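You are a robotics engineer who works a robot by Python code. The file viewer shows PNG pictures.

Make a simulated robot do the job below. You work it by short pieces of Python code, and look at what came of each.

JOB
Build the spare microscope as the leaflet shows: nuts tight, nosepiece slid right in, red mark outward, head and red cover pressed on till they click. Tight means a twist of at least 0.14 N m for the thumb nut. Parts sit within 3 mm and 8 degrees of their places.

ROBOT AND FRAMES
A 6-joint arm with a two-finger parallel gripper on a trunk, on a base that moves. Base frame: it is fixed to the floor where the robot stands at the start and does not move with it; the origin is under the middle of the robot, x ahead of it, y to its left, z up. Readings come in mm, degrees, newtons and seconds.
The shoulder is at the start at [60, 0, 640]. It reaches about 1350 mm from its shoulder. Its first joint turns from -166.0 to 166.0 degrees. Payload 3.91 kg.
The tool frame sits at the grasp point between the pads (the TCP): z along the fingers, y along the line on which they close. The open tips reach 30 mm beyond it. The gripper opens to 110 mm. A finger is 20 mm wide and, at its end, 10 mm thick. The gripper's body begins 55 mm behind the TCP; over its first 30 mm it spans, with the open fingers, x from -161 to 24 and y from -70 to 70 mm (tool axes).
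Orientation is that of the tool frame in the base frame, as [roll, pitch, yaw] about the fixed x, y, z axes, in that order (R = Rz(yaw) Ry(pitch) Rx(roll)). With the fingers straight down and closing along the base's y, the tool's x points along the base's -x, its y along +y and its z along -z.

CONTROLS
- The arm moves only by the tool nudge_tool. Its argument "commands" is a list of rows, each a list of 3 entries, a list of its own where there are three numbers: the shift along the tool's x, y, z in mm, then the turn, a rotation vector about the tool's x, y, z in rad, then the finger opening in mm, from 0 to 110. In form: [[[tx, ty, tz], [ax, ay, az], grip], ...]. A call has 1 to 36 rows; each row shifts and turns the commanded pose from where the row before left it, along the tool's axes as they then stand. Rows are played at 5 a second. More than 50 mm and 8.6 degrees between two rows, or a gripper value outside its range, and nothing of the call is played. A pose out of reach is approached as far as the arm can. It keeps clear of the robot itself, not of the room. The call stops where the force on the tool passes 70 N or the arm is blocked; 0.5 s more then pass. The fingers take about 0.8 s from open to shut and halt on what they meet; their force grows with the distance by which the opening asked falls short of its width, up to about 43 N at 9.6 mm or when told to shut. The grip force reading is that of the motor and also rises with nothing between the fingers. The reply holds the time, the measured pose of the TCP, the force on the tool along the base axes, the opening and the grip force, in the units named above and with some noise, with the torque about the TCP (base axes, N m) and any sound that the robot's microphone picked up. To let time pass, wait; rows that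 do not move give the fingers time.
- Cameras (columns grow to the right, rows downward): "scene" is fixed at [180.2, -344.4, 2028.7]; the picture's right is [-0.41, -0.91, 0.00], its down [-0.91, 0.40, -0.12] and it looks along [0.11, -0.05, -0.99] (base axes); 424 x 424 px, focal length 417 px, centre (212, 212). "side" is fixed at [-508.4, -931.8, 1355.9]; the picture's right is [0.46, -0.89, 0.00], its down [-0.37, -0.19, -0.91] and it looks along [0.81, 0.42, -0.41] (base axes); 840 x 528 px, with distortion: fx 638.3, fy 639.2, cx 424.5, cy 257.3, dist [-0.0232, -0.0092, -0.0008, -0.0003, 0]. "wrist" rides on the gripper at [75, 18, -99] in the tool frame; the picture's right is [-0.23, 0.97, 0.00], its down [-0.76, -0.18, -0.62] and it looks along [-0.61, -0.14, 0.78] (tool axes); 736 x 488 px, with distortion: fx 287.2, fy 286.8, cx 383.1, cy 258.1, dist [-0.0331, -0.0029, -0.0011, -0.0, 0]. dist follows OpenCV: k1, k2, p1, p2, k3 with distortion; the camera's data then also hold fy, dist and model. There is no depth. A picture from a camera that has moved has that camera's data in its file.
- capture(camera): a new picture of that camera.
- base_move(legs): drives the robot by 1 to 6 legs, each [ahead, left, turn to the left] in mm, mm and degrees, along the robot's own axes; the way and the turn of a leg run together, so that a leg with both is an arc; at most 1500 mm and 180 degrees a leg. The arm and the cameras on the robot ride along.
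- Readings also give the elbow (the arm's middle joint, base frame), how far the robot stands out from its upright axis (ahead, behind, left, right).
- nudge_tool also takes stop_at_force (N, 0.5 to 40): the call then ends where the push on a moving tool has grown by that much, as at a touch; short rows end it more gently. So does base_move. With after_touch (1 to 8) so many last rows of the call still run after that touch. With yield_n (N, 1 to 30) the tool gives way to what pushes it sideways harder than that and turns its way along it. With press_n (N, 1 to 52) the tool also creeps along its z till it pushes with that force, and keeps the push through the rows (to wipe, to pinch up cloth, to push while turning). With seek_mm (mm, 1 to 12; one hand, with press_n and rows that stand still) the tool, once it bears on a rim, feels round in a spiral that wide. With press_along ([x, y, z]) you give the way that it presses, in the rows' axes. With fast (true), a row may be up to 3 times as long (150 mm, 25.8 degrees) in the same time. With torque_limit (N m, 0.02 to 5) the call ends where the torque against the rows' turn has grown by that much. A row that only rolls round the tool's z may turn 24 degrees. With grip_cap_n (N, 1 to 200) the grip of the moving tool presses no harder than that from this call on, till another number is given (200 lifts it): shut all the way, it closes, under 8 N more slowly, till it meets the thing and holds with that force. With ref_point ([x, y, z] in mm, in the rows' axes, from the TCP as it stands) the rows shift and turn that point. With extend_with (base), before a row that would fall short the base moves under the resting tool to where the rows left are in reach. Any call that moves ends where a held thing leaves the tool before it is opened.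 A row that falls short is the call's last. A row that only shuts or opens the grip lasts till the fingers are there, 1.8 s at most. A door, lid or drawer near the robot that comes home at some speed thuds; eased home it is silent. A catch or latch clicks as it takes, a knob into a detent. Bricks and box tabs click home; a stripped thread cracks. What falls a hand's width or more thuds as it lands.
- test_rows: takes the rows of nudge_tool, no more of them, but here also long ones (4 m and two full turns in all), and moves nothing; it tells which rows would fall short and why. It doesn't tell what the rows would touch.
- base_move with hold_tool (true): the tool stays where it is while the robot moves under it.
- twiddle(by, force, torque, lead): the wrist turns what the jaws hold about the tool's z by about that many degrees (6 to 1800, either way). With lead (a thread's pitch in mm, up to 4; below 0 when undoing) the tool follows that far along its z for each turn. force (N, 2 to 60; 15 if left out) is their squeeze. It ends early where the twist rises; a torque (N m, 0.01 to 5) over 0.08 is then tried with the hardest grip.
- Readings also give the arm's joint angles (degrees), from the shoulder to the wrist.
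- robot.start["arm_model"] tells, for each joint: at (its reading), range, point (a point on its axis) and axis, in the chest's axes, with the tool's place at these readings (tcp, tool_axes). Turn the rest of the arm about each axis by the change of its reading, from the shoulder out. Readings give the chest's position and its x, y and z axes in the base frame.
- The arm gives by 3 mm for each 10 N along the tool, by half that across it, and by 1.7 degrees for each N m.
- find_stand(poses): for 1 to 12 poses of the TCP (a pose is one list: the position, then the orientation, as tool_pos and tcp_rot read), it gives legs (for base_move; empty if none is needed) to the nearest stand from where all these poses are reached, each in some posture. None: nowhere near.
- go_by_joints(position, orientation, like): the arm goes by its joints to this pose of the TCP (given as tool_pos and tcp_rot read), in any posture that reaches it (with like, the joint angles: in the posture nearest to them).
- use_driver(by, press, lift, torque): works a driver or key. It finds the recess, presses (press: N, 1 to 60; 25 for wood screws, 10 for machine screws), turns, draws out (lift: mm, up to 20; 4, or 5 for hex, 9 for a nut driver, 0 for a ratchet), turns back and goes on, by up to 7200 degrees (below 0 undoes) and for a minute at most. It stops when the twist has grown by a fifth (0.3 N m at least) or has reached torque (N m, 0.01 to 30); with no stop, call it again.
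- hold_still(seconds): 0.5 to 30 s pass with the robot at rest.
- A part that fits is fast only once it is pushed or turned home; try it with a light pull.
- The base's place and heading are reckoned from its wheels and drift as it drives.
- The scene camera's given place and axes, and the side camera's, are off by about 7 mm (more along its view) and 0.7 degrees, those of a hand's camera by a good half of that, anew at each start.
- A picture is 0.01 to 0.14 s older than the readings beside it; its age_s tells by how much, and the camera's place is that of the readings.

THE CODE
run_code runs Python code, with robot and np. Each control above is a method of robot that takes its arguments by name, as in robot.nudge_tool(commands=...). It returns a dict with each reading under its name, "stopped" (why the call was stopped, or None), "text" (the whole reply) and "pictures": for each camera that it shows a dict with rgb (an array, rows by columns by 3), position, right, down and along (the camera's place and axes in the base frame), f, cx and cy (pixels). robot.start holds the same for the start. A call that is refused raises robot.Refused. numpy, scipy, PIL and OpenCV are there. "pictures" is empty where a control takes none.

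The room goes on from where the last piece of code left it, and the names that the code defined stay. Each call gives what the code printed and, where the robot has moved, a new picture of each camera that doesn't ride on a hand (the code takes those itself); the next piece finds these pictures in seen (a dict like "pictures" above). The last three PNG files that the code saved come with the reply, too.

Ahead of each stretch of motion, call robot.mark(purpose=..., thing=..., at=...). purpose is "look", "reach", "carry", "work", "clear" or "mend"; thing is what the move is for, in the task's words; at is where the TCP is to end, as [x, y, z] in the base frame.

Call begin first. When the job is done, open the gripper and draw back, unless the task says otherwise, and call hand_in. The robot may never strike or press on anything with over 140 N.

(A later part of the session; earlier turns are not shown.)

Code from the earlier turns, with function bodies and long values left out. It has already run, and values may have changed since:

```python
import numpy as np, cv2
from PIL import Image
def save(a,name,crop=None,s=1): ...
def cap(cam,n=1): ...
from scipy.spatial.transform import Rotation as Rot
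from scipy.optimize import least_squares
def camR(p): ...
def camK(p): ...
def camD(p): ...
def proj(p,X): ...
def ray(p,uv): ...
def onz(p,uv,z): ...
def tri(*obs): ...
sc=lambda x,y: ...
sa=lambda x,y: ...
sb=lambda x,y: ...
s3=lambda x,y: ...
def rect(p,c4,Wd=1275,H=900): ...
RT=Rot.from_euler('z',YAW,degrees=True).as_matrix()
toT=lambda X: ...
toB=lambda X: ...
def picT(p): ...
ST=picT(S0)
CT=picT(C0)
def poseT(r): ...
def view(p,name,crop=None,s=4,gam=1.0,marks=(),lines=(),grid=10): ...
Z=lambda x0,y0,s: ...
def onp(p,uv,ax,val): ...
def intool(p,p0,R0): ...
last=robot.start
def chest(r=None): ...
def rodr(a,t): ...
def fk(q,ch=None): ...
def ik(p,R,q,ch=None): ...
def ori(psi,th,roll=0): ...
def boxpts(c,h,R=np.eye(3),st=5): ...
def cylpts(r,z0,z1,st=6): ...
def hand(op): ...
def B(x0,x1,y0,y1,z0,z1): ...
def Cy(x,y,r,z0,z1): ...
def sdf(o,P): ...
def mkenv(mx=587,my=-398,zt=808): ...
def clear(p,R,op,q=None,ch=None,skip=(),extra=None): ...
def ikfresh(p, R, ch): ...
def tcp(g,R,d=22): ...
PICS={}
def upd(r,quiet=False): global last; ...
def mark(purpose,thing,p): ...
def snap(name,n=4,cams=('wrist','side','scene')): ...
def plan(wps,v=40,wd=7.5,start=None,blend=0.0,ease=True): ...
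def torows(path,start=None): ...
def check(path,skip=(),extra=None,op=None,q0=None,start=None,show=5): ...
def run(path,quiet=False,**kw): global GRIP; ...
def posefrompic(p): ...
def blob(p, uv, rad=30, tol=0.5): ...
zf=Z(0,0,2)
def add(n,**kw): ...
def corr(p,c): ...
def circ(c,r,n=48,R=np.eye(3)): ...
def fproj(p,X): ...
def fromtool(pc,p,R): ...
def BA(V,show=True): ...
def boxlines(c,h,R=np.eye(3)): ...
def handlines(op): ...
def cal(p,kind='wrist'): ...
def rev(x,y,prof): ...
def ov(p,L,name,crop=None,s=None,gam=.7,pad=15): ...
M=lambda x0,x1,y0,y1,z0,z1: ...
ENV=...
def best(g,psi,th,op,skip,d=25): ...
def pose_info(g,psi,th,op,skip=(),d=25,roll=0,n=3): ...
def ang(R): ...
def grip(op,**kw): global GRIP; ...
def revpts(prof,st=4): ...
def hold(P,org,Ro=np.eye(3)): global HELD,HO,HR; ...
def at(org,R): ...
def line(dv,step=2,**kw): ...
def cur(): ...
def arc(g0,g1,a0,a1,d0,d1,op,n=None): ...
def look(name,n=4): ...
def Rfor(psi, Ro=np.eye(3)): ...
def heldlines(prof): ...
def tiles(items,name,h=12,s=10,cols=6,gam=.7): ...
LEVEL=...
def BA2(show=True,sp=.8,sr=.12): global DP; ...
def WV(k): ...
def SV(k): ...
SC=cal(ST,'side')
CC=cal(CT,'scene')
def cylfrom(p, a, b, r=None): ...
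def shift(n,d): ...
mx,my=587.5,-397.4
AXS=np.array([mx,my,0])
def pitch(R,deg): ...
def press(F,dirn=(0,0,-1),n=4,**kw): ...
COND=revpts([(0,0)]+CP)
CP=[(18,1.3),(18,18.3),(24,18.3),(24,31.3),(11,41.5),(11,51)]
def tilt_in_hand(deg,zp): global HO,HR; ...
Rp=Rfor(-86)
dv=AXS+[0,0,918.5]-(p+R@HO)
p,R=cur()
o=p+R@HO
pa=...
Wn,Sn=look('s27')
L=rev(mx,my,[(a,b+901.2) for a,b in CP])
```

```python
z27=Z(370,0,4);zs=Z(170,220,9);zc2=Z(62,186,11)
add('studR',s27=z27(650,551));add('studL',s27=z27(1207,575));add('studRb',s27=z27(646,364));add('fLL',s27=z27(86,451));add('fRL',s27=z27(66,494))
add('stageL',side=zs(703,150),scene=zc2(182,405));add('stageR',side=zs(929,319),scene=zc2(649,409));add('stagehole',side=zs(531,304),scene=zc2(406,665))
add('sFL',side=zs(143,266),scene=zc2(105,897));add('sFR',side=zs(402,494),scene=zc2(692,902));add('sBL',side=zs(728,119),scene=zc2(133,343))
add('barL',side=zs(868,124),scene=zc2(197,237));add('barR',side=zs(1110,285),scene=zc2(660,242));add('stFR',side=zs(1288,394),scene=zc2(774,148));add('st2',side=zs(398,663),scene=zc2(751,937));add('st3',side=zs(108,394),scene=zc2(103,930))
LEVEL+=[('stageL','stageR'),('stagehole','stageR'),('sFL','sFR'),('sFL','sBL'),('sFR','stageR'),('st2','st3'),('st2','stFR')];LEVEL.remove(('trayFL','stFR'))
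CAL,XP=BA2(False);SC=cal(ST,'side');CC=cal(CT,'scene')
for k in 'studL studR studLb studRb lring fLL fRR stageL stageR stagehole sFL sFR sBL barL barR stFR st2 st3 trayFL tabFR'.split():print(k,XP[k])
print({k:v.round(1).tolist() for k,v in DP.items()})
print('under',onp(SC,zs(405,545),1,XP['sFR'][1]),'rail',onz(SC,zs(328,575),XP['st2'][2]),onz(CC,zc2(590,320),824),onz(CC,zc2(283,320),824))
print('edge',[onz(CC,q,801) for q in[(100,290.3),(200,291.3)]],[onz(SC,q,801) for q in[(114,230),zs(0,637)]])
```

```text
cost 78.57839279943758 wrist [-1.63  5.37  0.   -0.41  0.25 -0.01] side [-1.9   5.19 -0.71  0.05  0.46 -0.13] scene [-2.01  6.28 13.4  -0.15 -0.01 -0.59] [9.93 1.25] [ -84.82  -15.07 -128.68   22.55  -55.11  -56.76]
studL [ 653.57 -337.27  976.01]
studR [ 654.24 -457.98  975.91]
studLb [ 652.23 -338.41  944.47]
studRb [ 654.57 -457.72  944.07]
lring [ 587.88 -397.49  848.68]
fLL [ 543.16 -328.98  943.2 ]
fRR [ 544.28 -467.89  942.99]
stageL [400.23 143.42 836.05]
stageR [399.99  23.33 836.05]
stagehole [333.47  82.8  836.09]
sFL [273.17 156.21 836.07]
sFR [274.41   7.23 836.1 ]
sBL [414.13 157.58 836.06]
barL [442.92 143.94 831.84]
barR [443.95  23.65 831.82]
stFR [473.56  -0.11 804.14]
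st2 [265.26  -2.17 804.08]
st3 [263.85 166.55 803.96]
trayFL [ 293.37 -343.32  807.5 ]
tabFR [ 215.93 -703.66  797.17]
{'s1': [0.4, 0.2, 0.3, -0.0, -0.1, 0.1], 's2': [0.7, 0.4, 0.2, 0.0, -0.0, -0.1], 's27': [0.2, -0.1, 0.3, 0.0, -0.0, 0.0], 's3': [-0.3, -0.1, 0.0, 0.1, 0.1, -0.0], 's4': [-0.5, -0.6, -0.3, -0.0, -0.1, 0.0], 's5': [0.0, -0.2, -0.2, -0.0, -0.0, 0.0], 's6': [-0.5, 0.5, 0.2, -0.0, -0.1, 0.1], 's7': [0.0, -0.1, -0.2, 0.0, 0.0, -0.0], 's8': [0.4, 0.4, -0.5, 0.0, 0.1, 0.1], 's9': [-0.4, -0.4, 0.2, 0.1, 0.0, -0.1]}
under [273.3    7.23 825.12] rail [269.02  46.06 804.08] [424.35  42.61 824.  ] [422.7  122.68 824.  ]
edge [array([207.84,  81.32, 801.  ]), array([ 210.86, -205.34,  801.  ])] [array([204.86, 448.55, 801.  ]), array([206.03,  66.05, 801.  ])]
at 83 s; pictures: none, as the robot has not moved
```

```python
Rt=Rot.from_euler('z',.55,degrees=True).as_matrix()
ENV['table']=('b',np.array([209+290,0,783.]),np.array([290,1500,18]),Rt)
ENV['stage']=B(273.5,414.5,7.5,157.5,824,836);ENV['stray']=B(257,481,-9,174,800,804);ENV['rail1']=B(268,472,37.5,48,804,824);ENV['rail2']=B(268,472,117.5,128,804,824);ENV['bar']=B(431,456,9,159,824,832);ENV['clips']=B(456,485,36,131,824,830)
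Rs=ori(.4,0,-90);ps=np.array([260.,82.5,830]);pre=ps+[-45,0,45]
qs=ikfresh(pre,Rs,chest());print([q.round() for q in qs]);qB=[q for q in qs if q[5]<0][0]
def jsim(q0,q1,op,n=12,extra=None):
    for t in np.linspace(0,1,n+1):
        q=np.array(q0)*(1-t)+np.array(q1)*t;p,R,_,_=fk(q);z=R[:,2];print(round(t,2),p.round(),np.degrees([np.arctan2(z[1],z[0]),np.arcsin(-z[2])]).round(),R[:,0].round(1),clear(p,R,op,q,extra=extra)[:2])
jsim(last['joint angles'],qB,36)
print(ik(ps-[25,0,0],Rs,qB)[0],clear(ps,Rs,24,ik(ps,Rs,qB)[0])[:6])
def leaf(p,name,box=(0,0,1,1),Wd=1400):
    TL,TR,BL=XP['leafTL'],XP['leafTR'],XP['leafBL'];H=int(Wd*(box[3]-box[1])/(box[2]-box[0])*300/420)
    u,v=np.meshgrid(np.linspace(box[0],box[2],Wd),np.linspace(box[1],box[3],H));U=fproj(p,TL+u.reshape(-1,1)*(TR-TL)+v.reshape(-1,1)*(BL-TL)).reshape(H,Wd,2).astype(np.float32)
    Image.fromarray(cv2.remap(p['rgb'],U[...,0],U[...,1],cv2.INTER_CUBIC)).save(name)
leaf(WV('s2'),'a.png')
```

```text
[array([ -46.,   -7.,    0.,  142., -105.,   76.,   48.]), array([ -46.,   -7.,    0.,  142.,   75.,  -76., -132.])]
0.0 [ 528. -334.  993.] [-86.  15.] [-0.   0.3 -1. ] [(33.4, 'fing', 'forkL'), (45.3, 'fing', 'condST')]
0.08 [ 531. -258.  924.] [-74.  31.] [-0.4  0.4 -0.8] [(40.2, 'fing', 'forkL'), (176.1, 'fore', 'stage')]
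0.17 [ 520. -166.  867.] [-58.  47.] [-0.8  0.3 -0.6] [(28.5, 'fing', 'table'), (28.9, 'fing', 'leaflet')]
0.25 [495. -69. 828.] [-33.  59.] [-0.9  0.  -0.5] [(-10.6, 'fing', 'table'), (20.2, 'body', 'bar')]
0.33 [462.  24. 808.] [ 2. 61.] [-0.8 -0.3 -0.5] [(-18.0, 'fing', 'table'), (-5.2, 'fing', 'rail1')]
0.42 [424. 106. 808.] [30. 54.] [-0.7 -0.5 -0.6] [(-18.0, 'fing', 'table'), (-5.9, 'fing', 'stage')]
0.5 [387. 168. 821.] [42. 43.] [-0.4 -0.5 -0.7] [(-10.5, 'fing', 'table'), (-5.9, 'fing', 'stage')]
0.58 [354. 207. 841.] [45. 31.] [-0.1 -0.6 -0.8] [(-0.6, 'cam', 'stage'), (2.6, 'cam', 'rail2')]
0.67 [326. 222. 861.] [42. 20.] [ 0.1 -0.6 -0.8] [(4.9, 'cam', 'table'), (7.5, 'cam', 'rail2')]
0.75 [301. 213. 876.] [35. 12.] [ 0.3 -0.6 -0.7] [(5.8, 'cam', 'table'), (25.6, 'cambr', 'table')]
0.83 [277. 185. 883.] [25.  6.] [ 0.3 -0.8 -0.6] [(17.5, 'cam', 'table'), (27.5, 'body', 'table')]
0.92 [249. 139. 882.] [14.  2.] [ 0.2 -0.9 -0.3] [(15.1, 'fing', 'stage'), (25.5, 'body', 'table')]
1.0 [215.  82. 875.] [0. 0.] [ 0. -1. -0.] [(30.5, 'fing', 'stage'), (40.8, 'fing', 'rail1')]
[ -42.8    -2.05    0.    144.01   71.28  -76.1  -125.53] [(0.0, 'fing', 'stray'), (3.0, 'fing', 'table'), (4.1, 'body', 'table'), (6.0, 'fing', 'stage'), (8.0, 'copper', 'table'), (13.7, 'blk', 'table')]
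at 83 s; pictures: a.png
```

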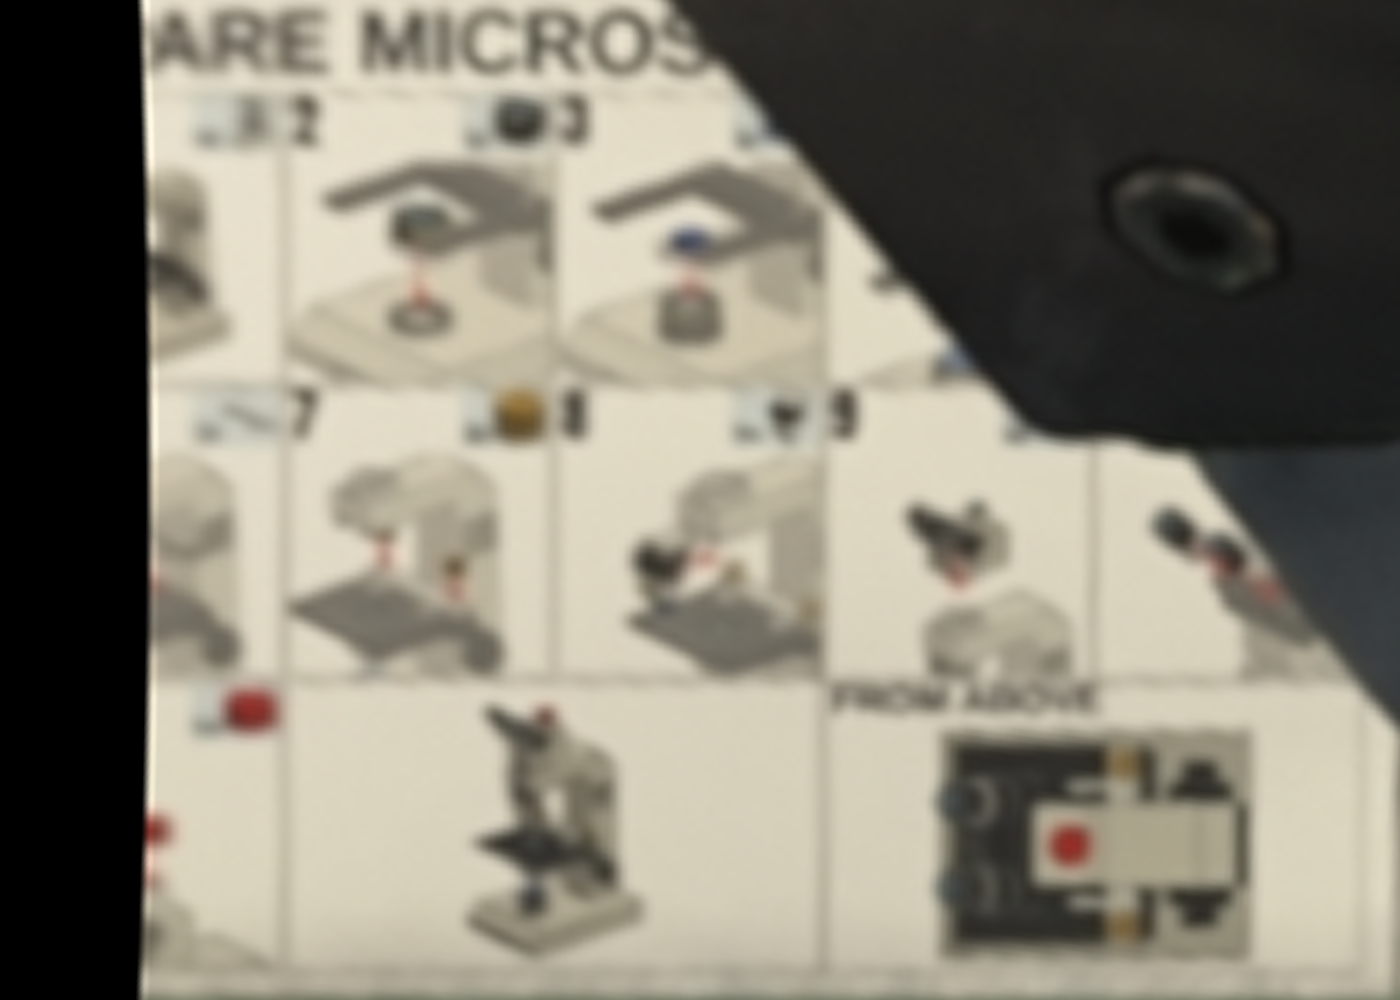

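```python
def qwrist(Wp,q5,q6,q7):
    q=np.array([0,0,0,115,q5,q6,q7],float)
    s=least_squares(lambda x:fk([x[0],x[1],0,x[2],q5,q6,q7])[2][4]-Wp,[0,0,115]);q[[0,1,3]]=s.x;return q
q1=qwrist([250,-75,1090],-35,32,35);q2=qwrist([95,15,1000],40,-38,-75)
p1,R1=fk(q1)[:2];p2,R2=fk(q2)[:2]
pa=plan([(p1,R1,30)],v=45);check(pa);jsim(q1,q2,30,6)
pb=plan([(ps+[-50,0,25],Rs,22),(ps+[-32,0,0],Rs,22,18)],start=(p2,R2),blend=.5);check(pb,q0=q2,start=(p2,R2));
```

```text
rows 15 qmin [ -5. -15. 105. -74.  32.  35.] qmax [ 11.   8. 123. -35.  92. 115.] end [ -5. -15. 123. -35.  32.  35.] maxstep 11.0 
  clear [(23.1, 1, 'fing', 'forkL'), (46.1, 0, 'fing', 'condST'), (47.4, 0, 'fing', 'condS'), (48.6, 0, 'fing', 'condSC'), (59.3, 0, 'fing', 'cring')]
0.0 [398. -63. 949.] [ 5. 43.] [-0.6 -0.3 -0.7] [(283.5, 'upper', 'table')]
0.17 [372.  10. 945.] [24. 39.] [-0.5 -0.4 -0.8] [(283.5, 'upper', 'table')]
0.33 [345.  69. 955.] [36. 31.] [-0.3 -0.5 -0.8] [(283.4, 'upper', 'table')]
0.5 [320. 109. 972.] [42. 21.] [-0.1 -0.5 -0.9] [(283.2, 'upper', 'table')]
0.67 [299. 130. 990.] [42. 11.] [ 0.1 -0.4 -0.9] [(282.9, 'upper', 'table')]
0.83 [ 284.  133. 1003.] [38.  3.] [ 0.3 -0.4 -0.8] [(282.4, 'upper', 'table')]
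1.0 [ 271.  120. 1008.] [31. -2.] [ 0.4 -0.5 -0.8] [(281.9, 'upper', 'table')]
rows 11 qmin [ -46.  -17.  136.   40.  -77. -129.] qmax [-30.  -2. 144.  74. -38. -75.] end [ -44.   -2.  144.   72.  -77. -126.] maxstep 10.0 
  clear [(4.0, 10, 'fing', 'table'), (5.0, 10, 'fing', 'stray'), (16.2, 10, 'fing', 'stage'), (26.6, 10, 'fing', 'rail1'), (26.8, 10, 'fing', 'rail2')]
at 83 s; pictures: none, as the robot has not moved
```

```python
def byjoints(p,R,q):
    return upd(robot.go_by_joints(position=toB(p).tolist(),orientation=Rot.from_matrix(RT@R).as_euler('xyz',degrees=True).tolist(),like=[float(v) for v in q]))
q2=qwrist([85,0,955],40,-38,-75);p2,R2=fk(q2)[:2];jsim(q1,q2,30,4)
mark('reach','stage',ps);pa=plan([(p1,R1,19)],v=45);run(pa)
Wn,Sn=look('s28');leaf(Wn,'a.png')
byjoints(p2,R2,q2)
Wn,Sn=look('s29');leaf(Wn,'b.png');view(PICS['s28']['wrist'],'c.png',(0,0,736,330),2,.8,grid=20);
```

```text
0.0 [398. -63. 949.] [ 5. 43.] [-0.6 -0.3 -0.7] [(283.5, 'upper', 'table')]
0.25 [354.  38. 933.] [31. 37.] [-0.4 -0.5 -0.8] [(283.3, 'upper', 'table')]
0.5 [313. 102. 939.] [42. 24.] [-0.1 -0.5 -0.9] [(283.0, 'upper', 'table')]
0.75 [282. 123. 949.] [40. 11.] [ 0.2 -0.5 -0.9] [(282.4, 'upper', 'table')]
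1.0 [261. 104. 945.] [31.  3.] [ 0.3 -0.6 -0.7] [(281.5, 'upper', 'table')]
t 87.1 p [396.45 -63.07 951.9 ] psi 4.2 th 43.2 y [-0.231, 0.958, -0.171] F [-0.15  0.81  0.7 ] M [-0.03 -0.   -0.02] op 18.2 0.1 q [ -5 -15 124 -36  32  36] stop: None
    ["joints allow a turn about the tool's z of: [130.0, -200.0]"]
t 90.5 p [259.72 103.85 946.  ] psi 30.9 th 2.6 y [-0.403, 0.614, -0.679] F [ 0.35 -0.28 -0.1 ] M [0.   0.02 0.  ] op 18.2 0.1 q [-30 -17 140  40 -38 -75] stop: None
at 90 s; pictures: scene, side, a.png, b.png, c.png
```

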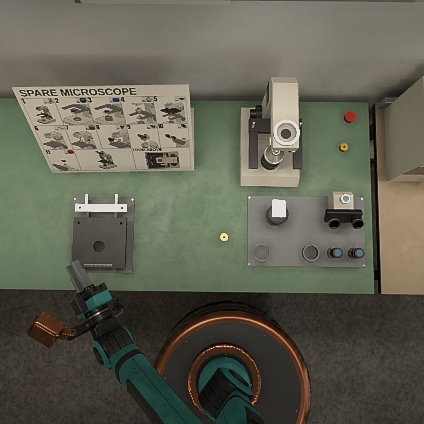

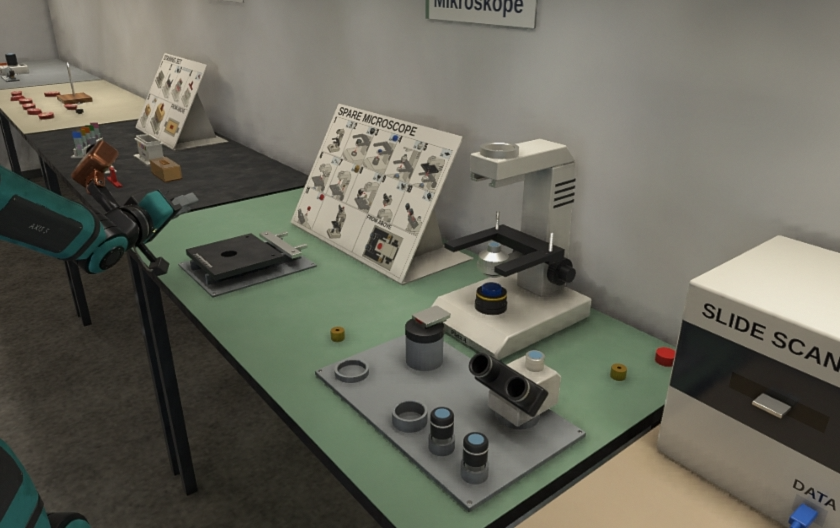

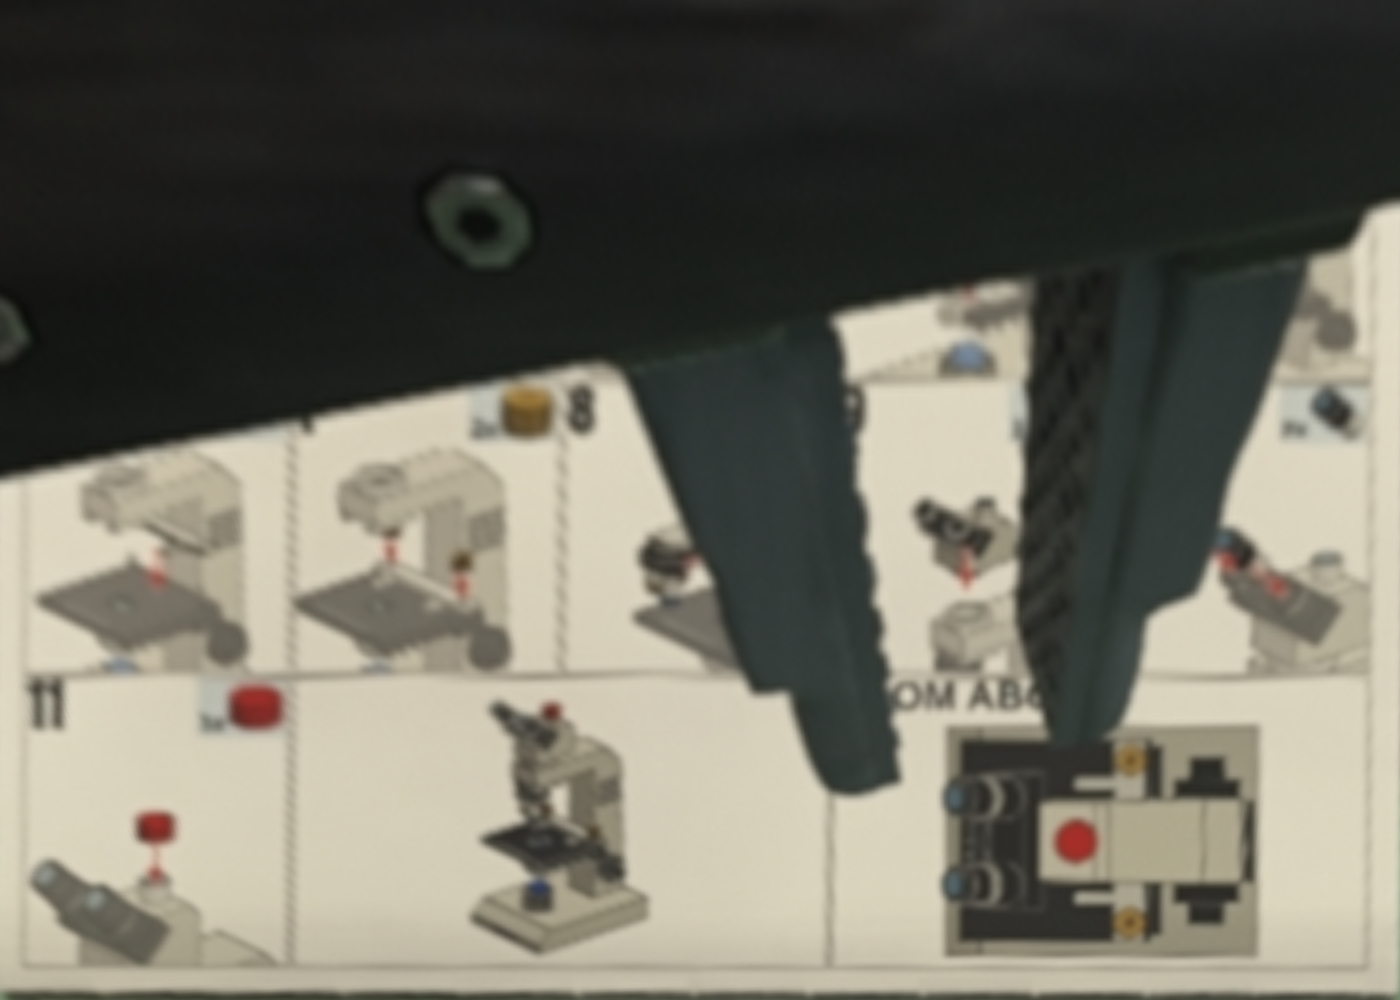

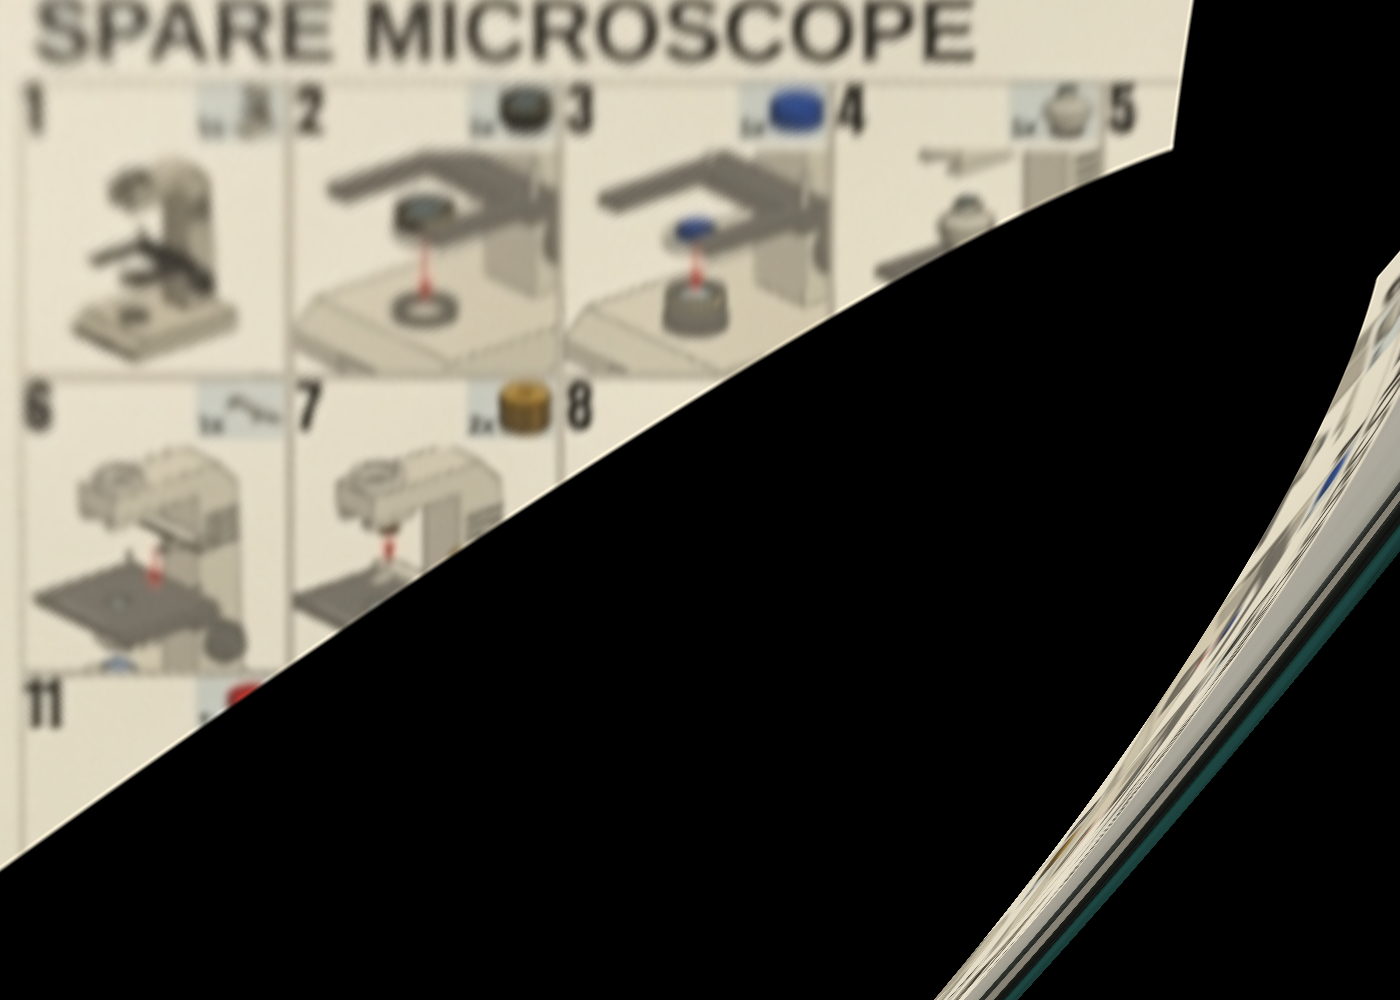

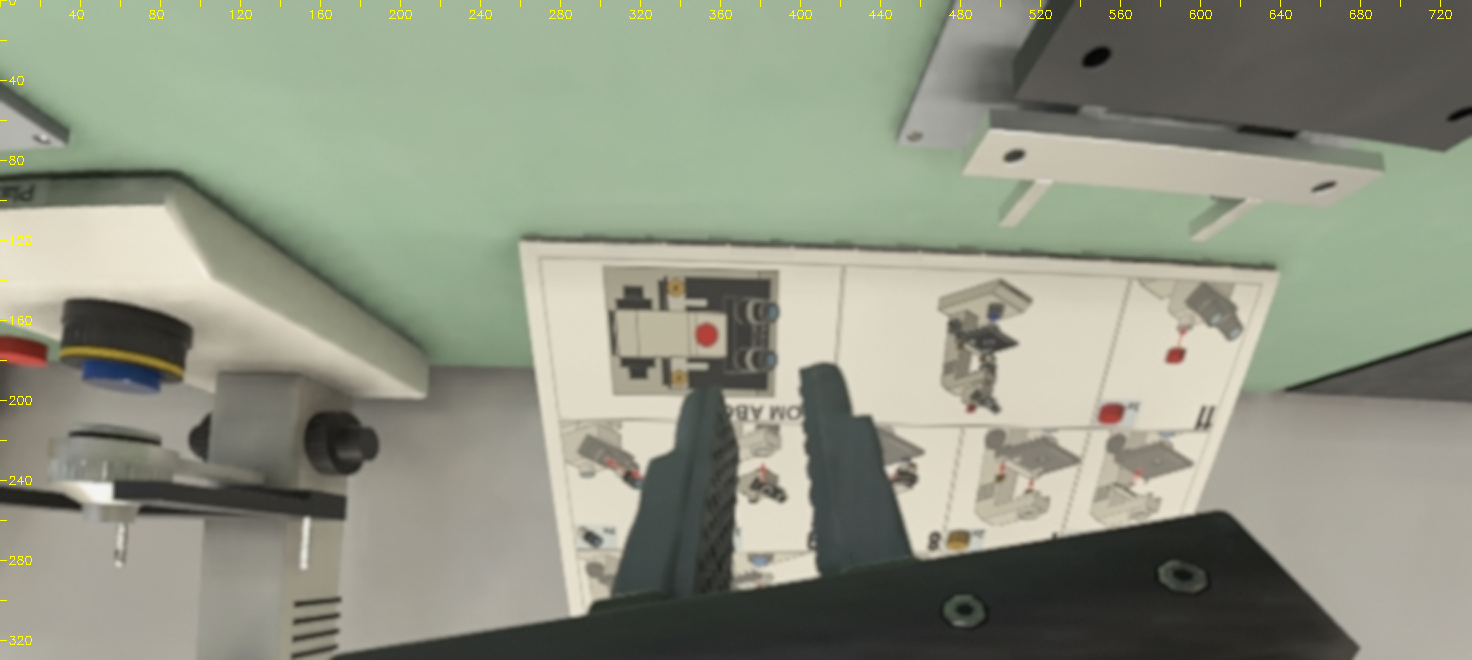

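```python
pb=plan([(ps+[-45,0,25],Rs,19),(ps+[-28,0,1],Rs,19,15)],blend=.5);check(pb);run(pb)
Wn,Sn=look('s30')
L=boxlines([344,82.4,830],[70.3,75,6])+boxlines([370,42.7,814],[102,5,10])+boxlines([370,122.7,814],[102,5,10])+[np.linspace([209,-10,801],[207.5,150,801],10)]
ov(Wn,L,'a.png',(200,0,560,300),3,.6)
view(PICS['s28']['wrist'],'b.png',(440,0,736,130),5,.7);view(PICS['s28']['wrist'],'c.png',(0,140,200,300),6,.8);
```

```text
rows 11 qmin [ -45.  -17.  140.   40.  -76. -129.] qmax [-30.  -3. 144.  74. -38. -75.] end [ -43.   -3.  144.   72.  -76. -126.] maxstep 11.0 
  clear [(6.5, 10, 'fing', 'table'), (7.5, 10, 'fing', 'stray'), (11.7, 10, 'fing', 'stage'), (25.4, 10, 'fing', 'rail1'), (25.5, 10, 'fing', 'rail2')]
t 93.7 p [234.74  82.47 830.3 ] psi 0.1 th 0.3 y [-0.005, 0.002, -1.0] F [ 0.   0.  -0.4] M [0.   0.04 0.01] op 18.2 0.1 q [ -43   -2  144   72  -76 -126] stop: None
    ["joints allow a turn about the tool's z of: [290.0, -40.0]"]
a.png crop [200, 0, 560, 300] s 3
at 94 s; pictures: scene, side, a.png, b.png, c.png
```

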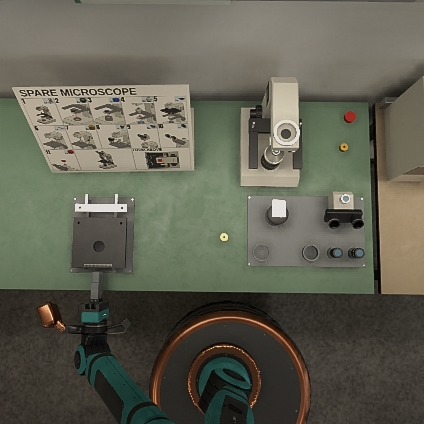

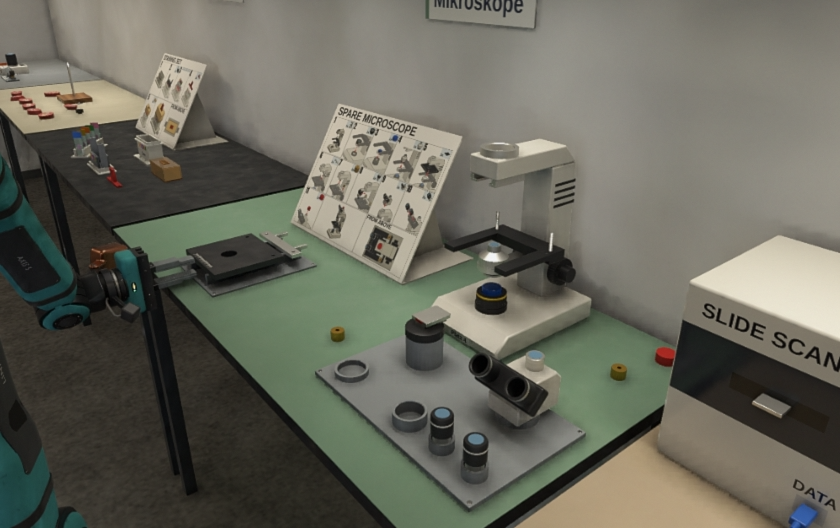

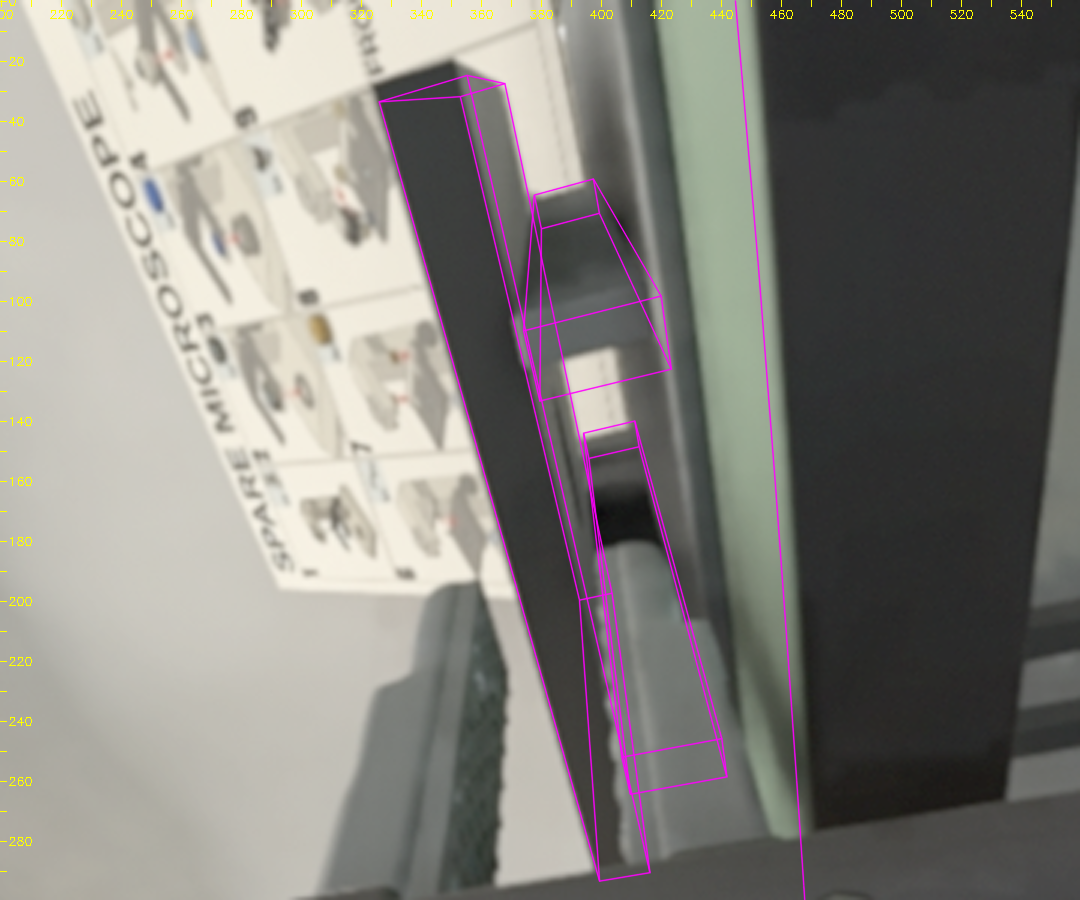

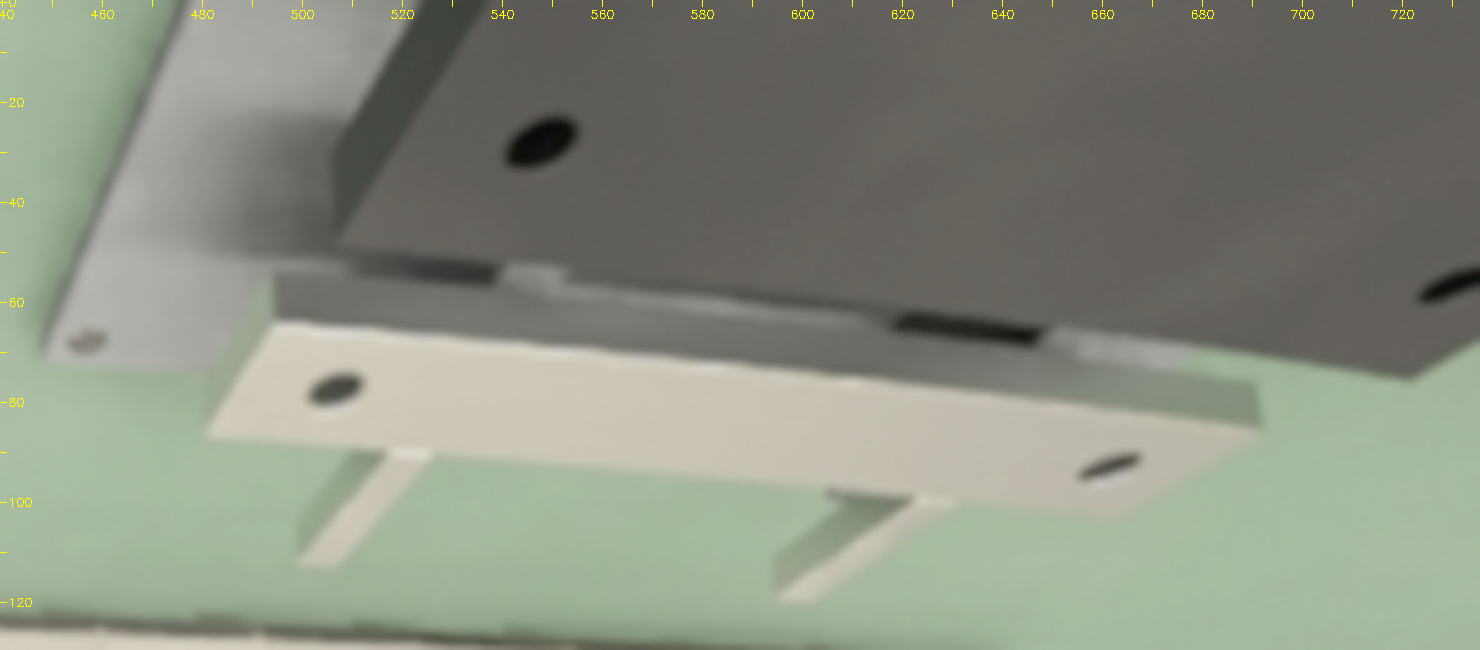

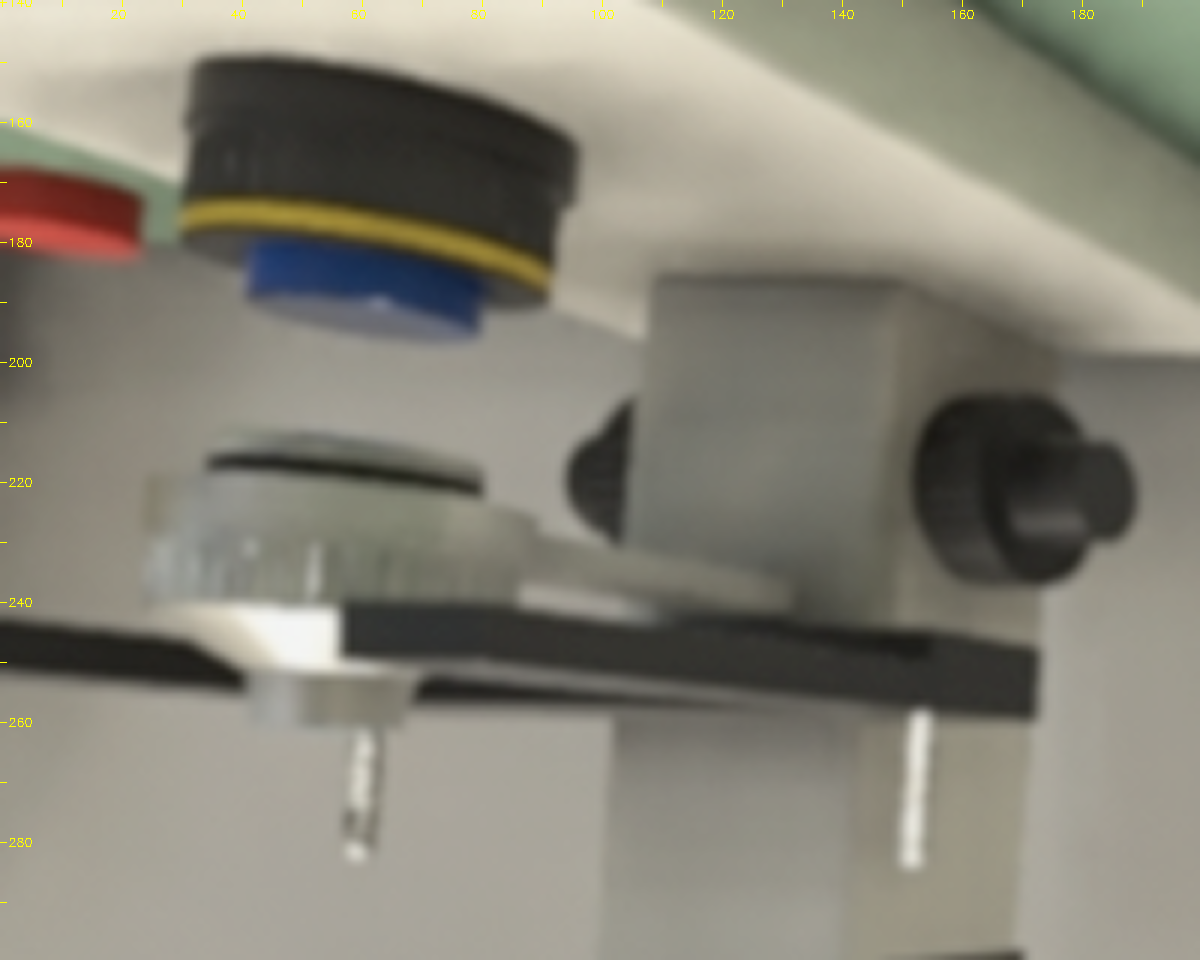

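```python
z30=Z(200,0,3);zb28=Z(440,0,5);zc28=Z(0,140,6)
add('sFR',s30=z30(373,85));add('stageR',s28=zb28(541,142));add('barR',s28=zb28(336,390));add('barL',s28=zb28(1109,467));add('stFR',s28=zb28(87,343));add('sBL',s28=zb28(1412,381))
add('studR',s28=zc28(358,864));add('studL',s28=zc28(910,870));add('fBL',s28=zc28(1038,720));add('trayBL',s28=zf(42,139));add('leafBR',s28=zf(519,242));add('leafBL',s28=zf(1280,271));add('bBL',s28=zf(428,399));add('fLL',s28=zc28(487,658));add('fLR',s28=zc28(338,658))
CAL,XP=BA2();SC=cal(ST,'side');CC=cal(CT,'scene')
for k in 'studL studR studLb studRb lring fLL fRR stageL stageR stagehole sFL sFR sBL barL barR stFR'.split():print(k,XP[k])
W28=WV('s28');W30=WV('s30');zt=XP['stageR'][2]
print('sBR',onz(W28,zb28(335,247),zt),'right edge',onz(W28,zb28(483,0),zt),'hole',onz(W28,zb28(505,160),zt),onz(W28,zb28(578,124),zt),'thick',onp(W30,z30(455,60),0,XP['sFR'][0]))
zt=XP['barR'][2];print('bar',[onz(W28,zb28(*q),zt) for q in[(275,322),(206,436),(1262,430),(1120,517)]],onp(W28,zb28(1255,383),0,onz(W28,zb28(1262,430),zt)[0]))
print('clips',[onz(W28,zb28(*q),zt) for q in[(387,451),(436,453),(298,565),(336,567),(915,497),(958,500),(773,600),(812,602)]])
print('table edge',[onz(W30,z30(*q),801) for q in[(755,20),(785,450),(812,820)]])
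```

```text
cost 86.10001633735976 wrist [-1.64  5.34  0.32 -0.4   0.25  0.02] side [-2.15  6.15 -0.38  0.11  0.49 -0.13] scene [-0.04  8.28 13.66 -0.04 -0.09 -0.56] [9.91 1.15] [ -84.89  -14.87 -128.22   22.49  -54.83  -56.29]
side  {'bFR': [-1.8, 0.2], 'tFR': [0.3, -1.8]}
scene  {'ep2': [0.5, 0.0], 'bFR': [-0.9, -0.6]}
s1 [ 0.5   0.2   0.39 -0.01 -0.1   0.06] {}
s2 [ 0.7   0.26  0.2   0.05 -0.05 -0.08] {'blue': [0.0, 0.5], 'bFR': [0.3, 1.0]}
s27 [ 0.27 -0.38  0.42 -0.   -0.04 -0.01] {}
s28 [-0.23 -0.14 -1.21 -0.03  0.13  0.  ] {}
s3 [-0.32 -0.19  0.04  0.06  0.09 -0.01] {'studR': [0.3, 0.9], 'nFR': [1.5, -0.1], 'nBR': [1.3, -0.3], 'bFR': [-1.2, 0.6]}
s30 [-0.02  0.3   0.24 -0.01 -0.    0.  ] {}
s4 [-0.49 -0.56 -0.18 -0.03 -0.09  0.02] {'nFR': [-2.1, -0.1]}
s5 [ 0.04 -0.13 -0.11 -0.01 -0.05  0.02] {}
s6 [-0.33  0.49  0.48 -0.04 -0.14  0.05] {}
s8 [ 0.37  0.53 -0.48  0.01  0.13  0.06] {'fBL': [0.1, -1.9]}
s9 [-0.46 -0.27  0.26  0.08  0.   -0.1 ] {}
screw  0.44
corner  0.41
fing  [[-0.4, -0.1], [0.5, 0.5], [0.8, 0.9], [-0.2, -1.2], [-0.2, -0.6], [-0.4, -0.7], [-0.4, -0.8], [0.3, 0.1], [0.2, 1.6], [-0.0, 0.4]]
studL [ 653.6  -338.04  976.44]
studR [ 654.35 -458.25  976.34]
studLb [ 652.45 -338.69  944.68]
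studRb [ 654.57 -457.99  944.31]
lring [ 588.25 -397.6   848.76]
fLL [ 543.43 -329.01  943.28]
fRR [ 544.36 -468.16  943.09]
stageL [400.82 143.07 836.55]
stageR [400.52  22.86 836.54]
stagehole [334.03  82.41 836.57]
sFL [273.78 155.73 836.65]
sFR [274.82   6.07 836.61]
sBL [415.05 157.34 836.72]
barL [443.81 143.02 832.58]
barR [444.44  23.15 832.55]
stFR [474.24  -0.35 804.46]
sBR [416.75   8.37 836.54] right edge [386.32   7.46 836.54] hole [403.16  20.46 836.54] [397.95  25.25 836.54] thick [274.82   5.98 825.32]
bar [array([433.52,   9.33, 832.55]), array([455.52,   9.67, 832.55]), array([432.74, 156.05, 832.55]), array([454.29, 156.93, 832.55])] [432.74 156.04 825.34]
clips [array([455.66,  36.71, 832.55]), array([455.23,  43.91, 832.55]), array([484.33,  37.59, 832.55]), array([484.16,  44.  , 832.55]), array([454.97, 121.14, 832.55]), array([454.62, 128.24, 832.55]), array([483.93, 122.37, 832.55]), array([483.55, 129.44, 832.55])]
table edge [array([204.25,  11.16, 801.  ]), array([204.61,  39.62, 801.  ]), array([202.25,  80.12, 801.  ])]
at 94 s; pictures: none, as the robot has not moved
```

```python
p,R=cur();r=line(np.array([261,82.0,830.6])-p,5,stop_at_force=3)
grip(0,grip_cap_n=200)
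Wn,Sn=look('s31')
STG=boxpts([11,0,0],[71,75,6]);So=np.array([334.3,82.4,830.7]);hold(STG,So,Rot.from_euler('z',.2,degrees=True).as_matrix());del ENV['stage']
SL=boxlines([11,0,0],[71,75,6])+[circ([66.2,60,6],3.5),circ([66.2,-60,6],3.5),circ([0,0,6],16)]
def hl(Ls):
    p,R=cur();return [(np.linspace(l[0],l[1],8) if len(l)==2 else l)@HR.T@R.T+R@HO+p for l in Ls]
ov(Wn,hl(SL),'a.png',(250,0,500,300),3,.6);ov(Sn,hl(SL),'b.png',pad=25)
print(Rot.from_matrix(HR).as_euler('xyz',degrees=True))
```

```text
t 95.4 p [259.42  82.07 831.2 ] psi 0.1 th 0.3 y [-0.005, 0.002, -1.0] F [ 0.24  0.44 -0.1 ] M [ 0.02 -0.    0.01] op 18.2 0.0 q [ -40   -1  143   69  -74 -125] stop: None
    ["joints allow a turn about the tool's z of: [290.0, -40.0]"]
t 95.9 p [259.36  81.49 831.3 ] psi 0.1 th 0.2 y [-0.003, -0.0, -1.0] F [ 0.21 -0.45  4.4 ] M [ 0.04 -0.08  0.04] op 11.6 43.2 q [ -40   -1  143   69  -74 -125] stop: None
    ['mean force: [0.47, -0.43, 2.85]', "joints allow a turn about the tool's z of: [290.0, -40.0]"]
held origin in tool [-0.78  0.34 74.94]
a.png crop [250, 0, 500, 300] s 3
b.png crop [160, 207, 309, 305] s 9
[-153.44  -89.78 -116.57]
at 96 s; pictures: scene, side, a.png, b.png
```

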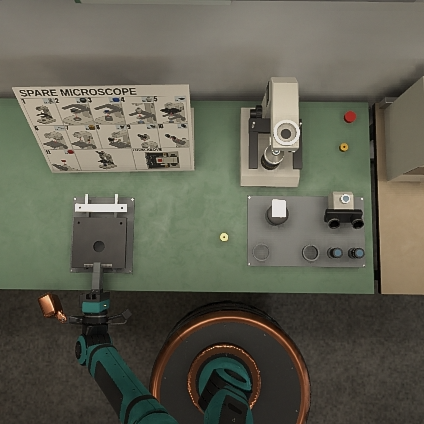

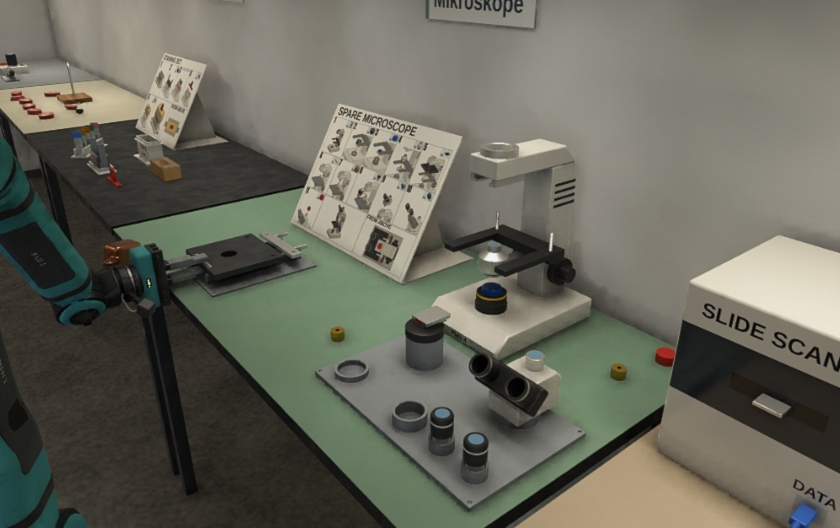

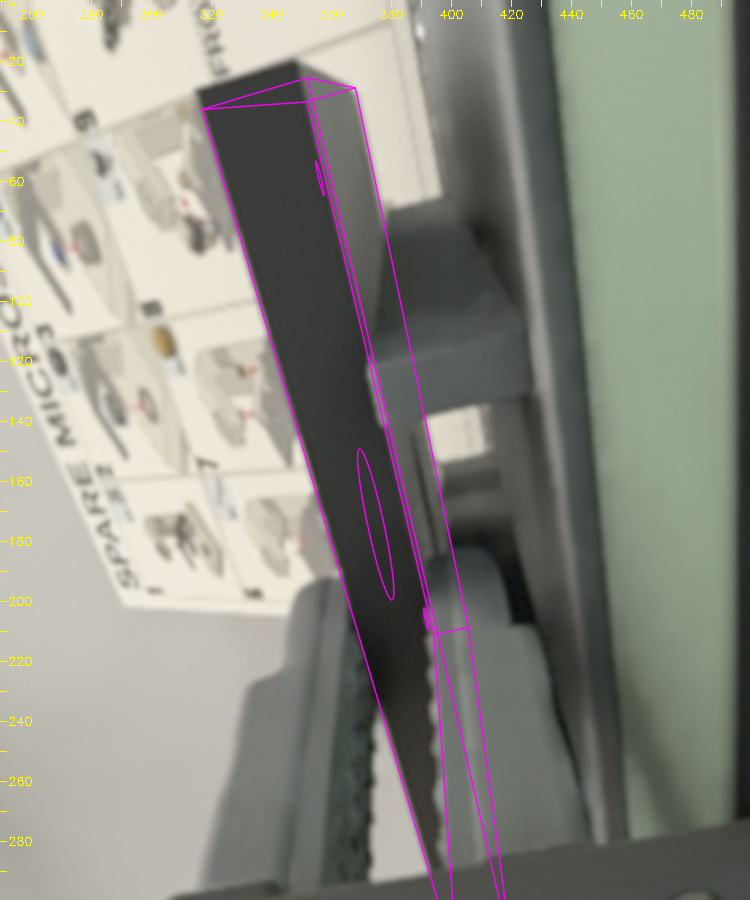

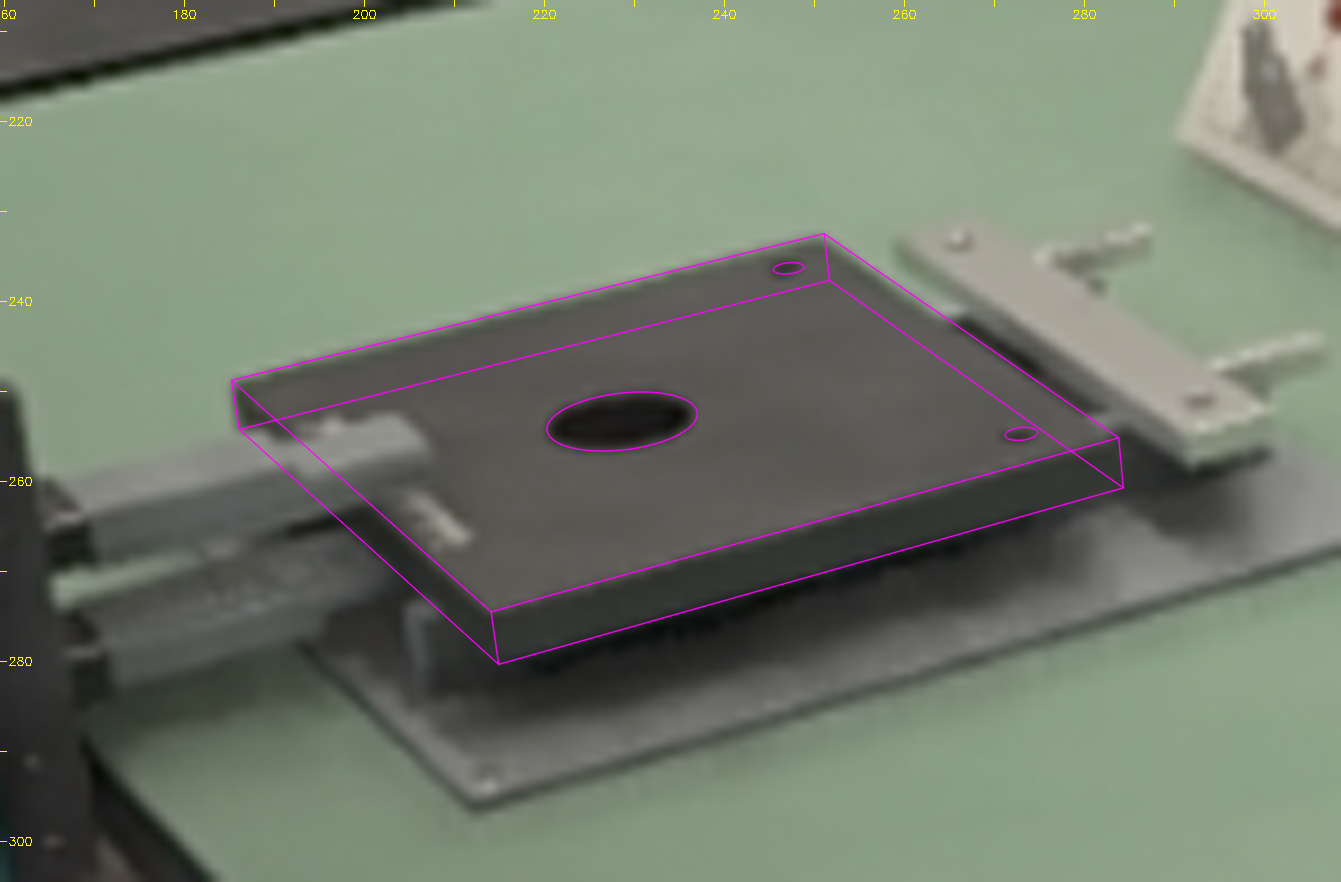

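```python
mark('carry','stage',at([mx,my,950],Rs))
r=line([-1,0,14],4)
Wn,Sn=look('s32');ov(Wn,hl(SL),'a.png',(250,0,500,300),3,.6);ov(Sn,hl(SL),'b.png',pad=25,s=7);
```

```text
t 97.2 p [258.8  82.  844.9] psi 0.1 th 0.5 y [-0.009, 0.002, -1.0] F [ 0.7  -0.56 -3.3 ] M [-0.01  0.34  0.  ] op 11.7 43.4 q [ -40   -3  142   70  -73 -128] stop: None
    ["joints allow a turn about the tool's z of: [300.0, -40.0]"]
a.png crop [250, 0, 500, 300] s 3
b.png crop [158, 201, 308, 298] s 7
at 97 s; pictures: scene, side, a.png, b.png
```

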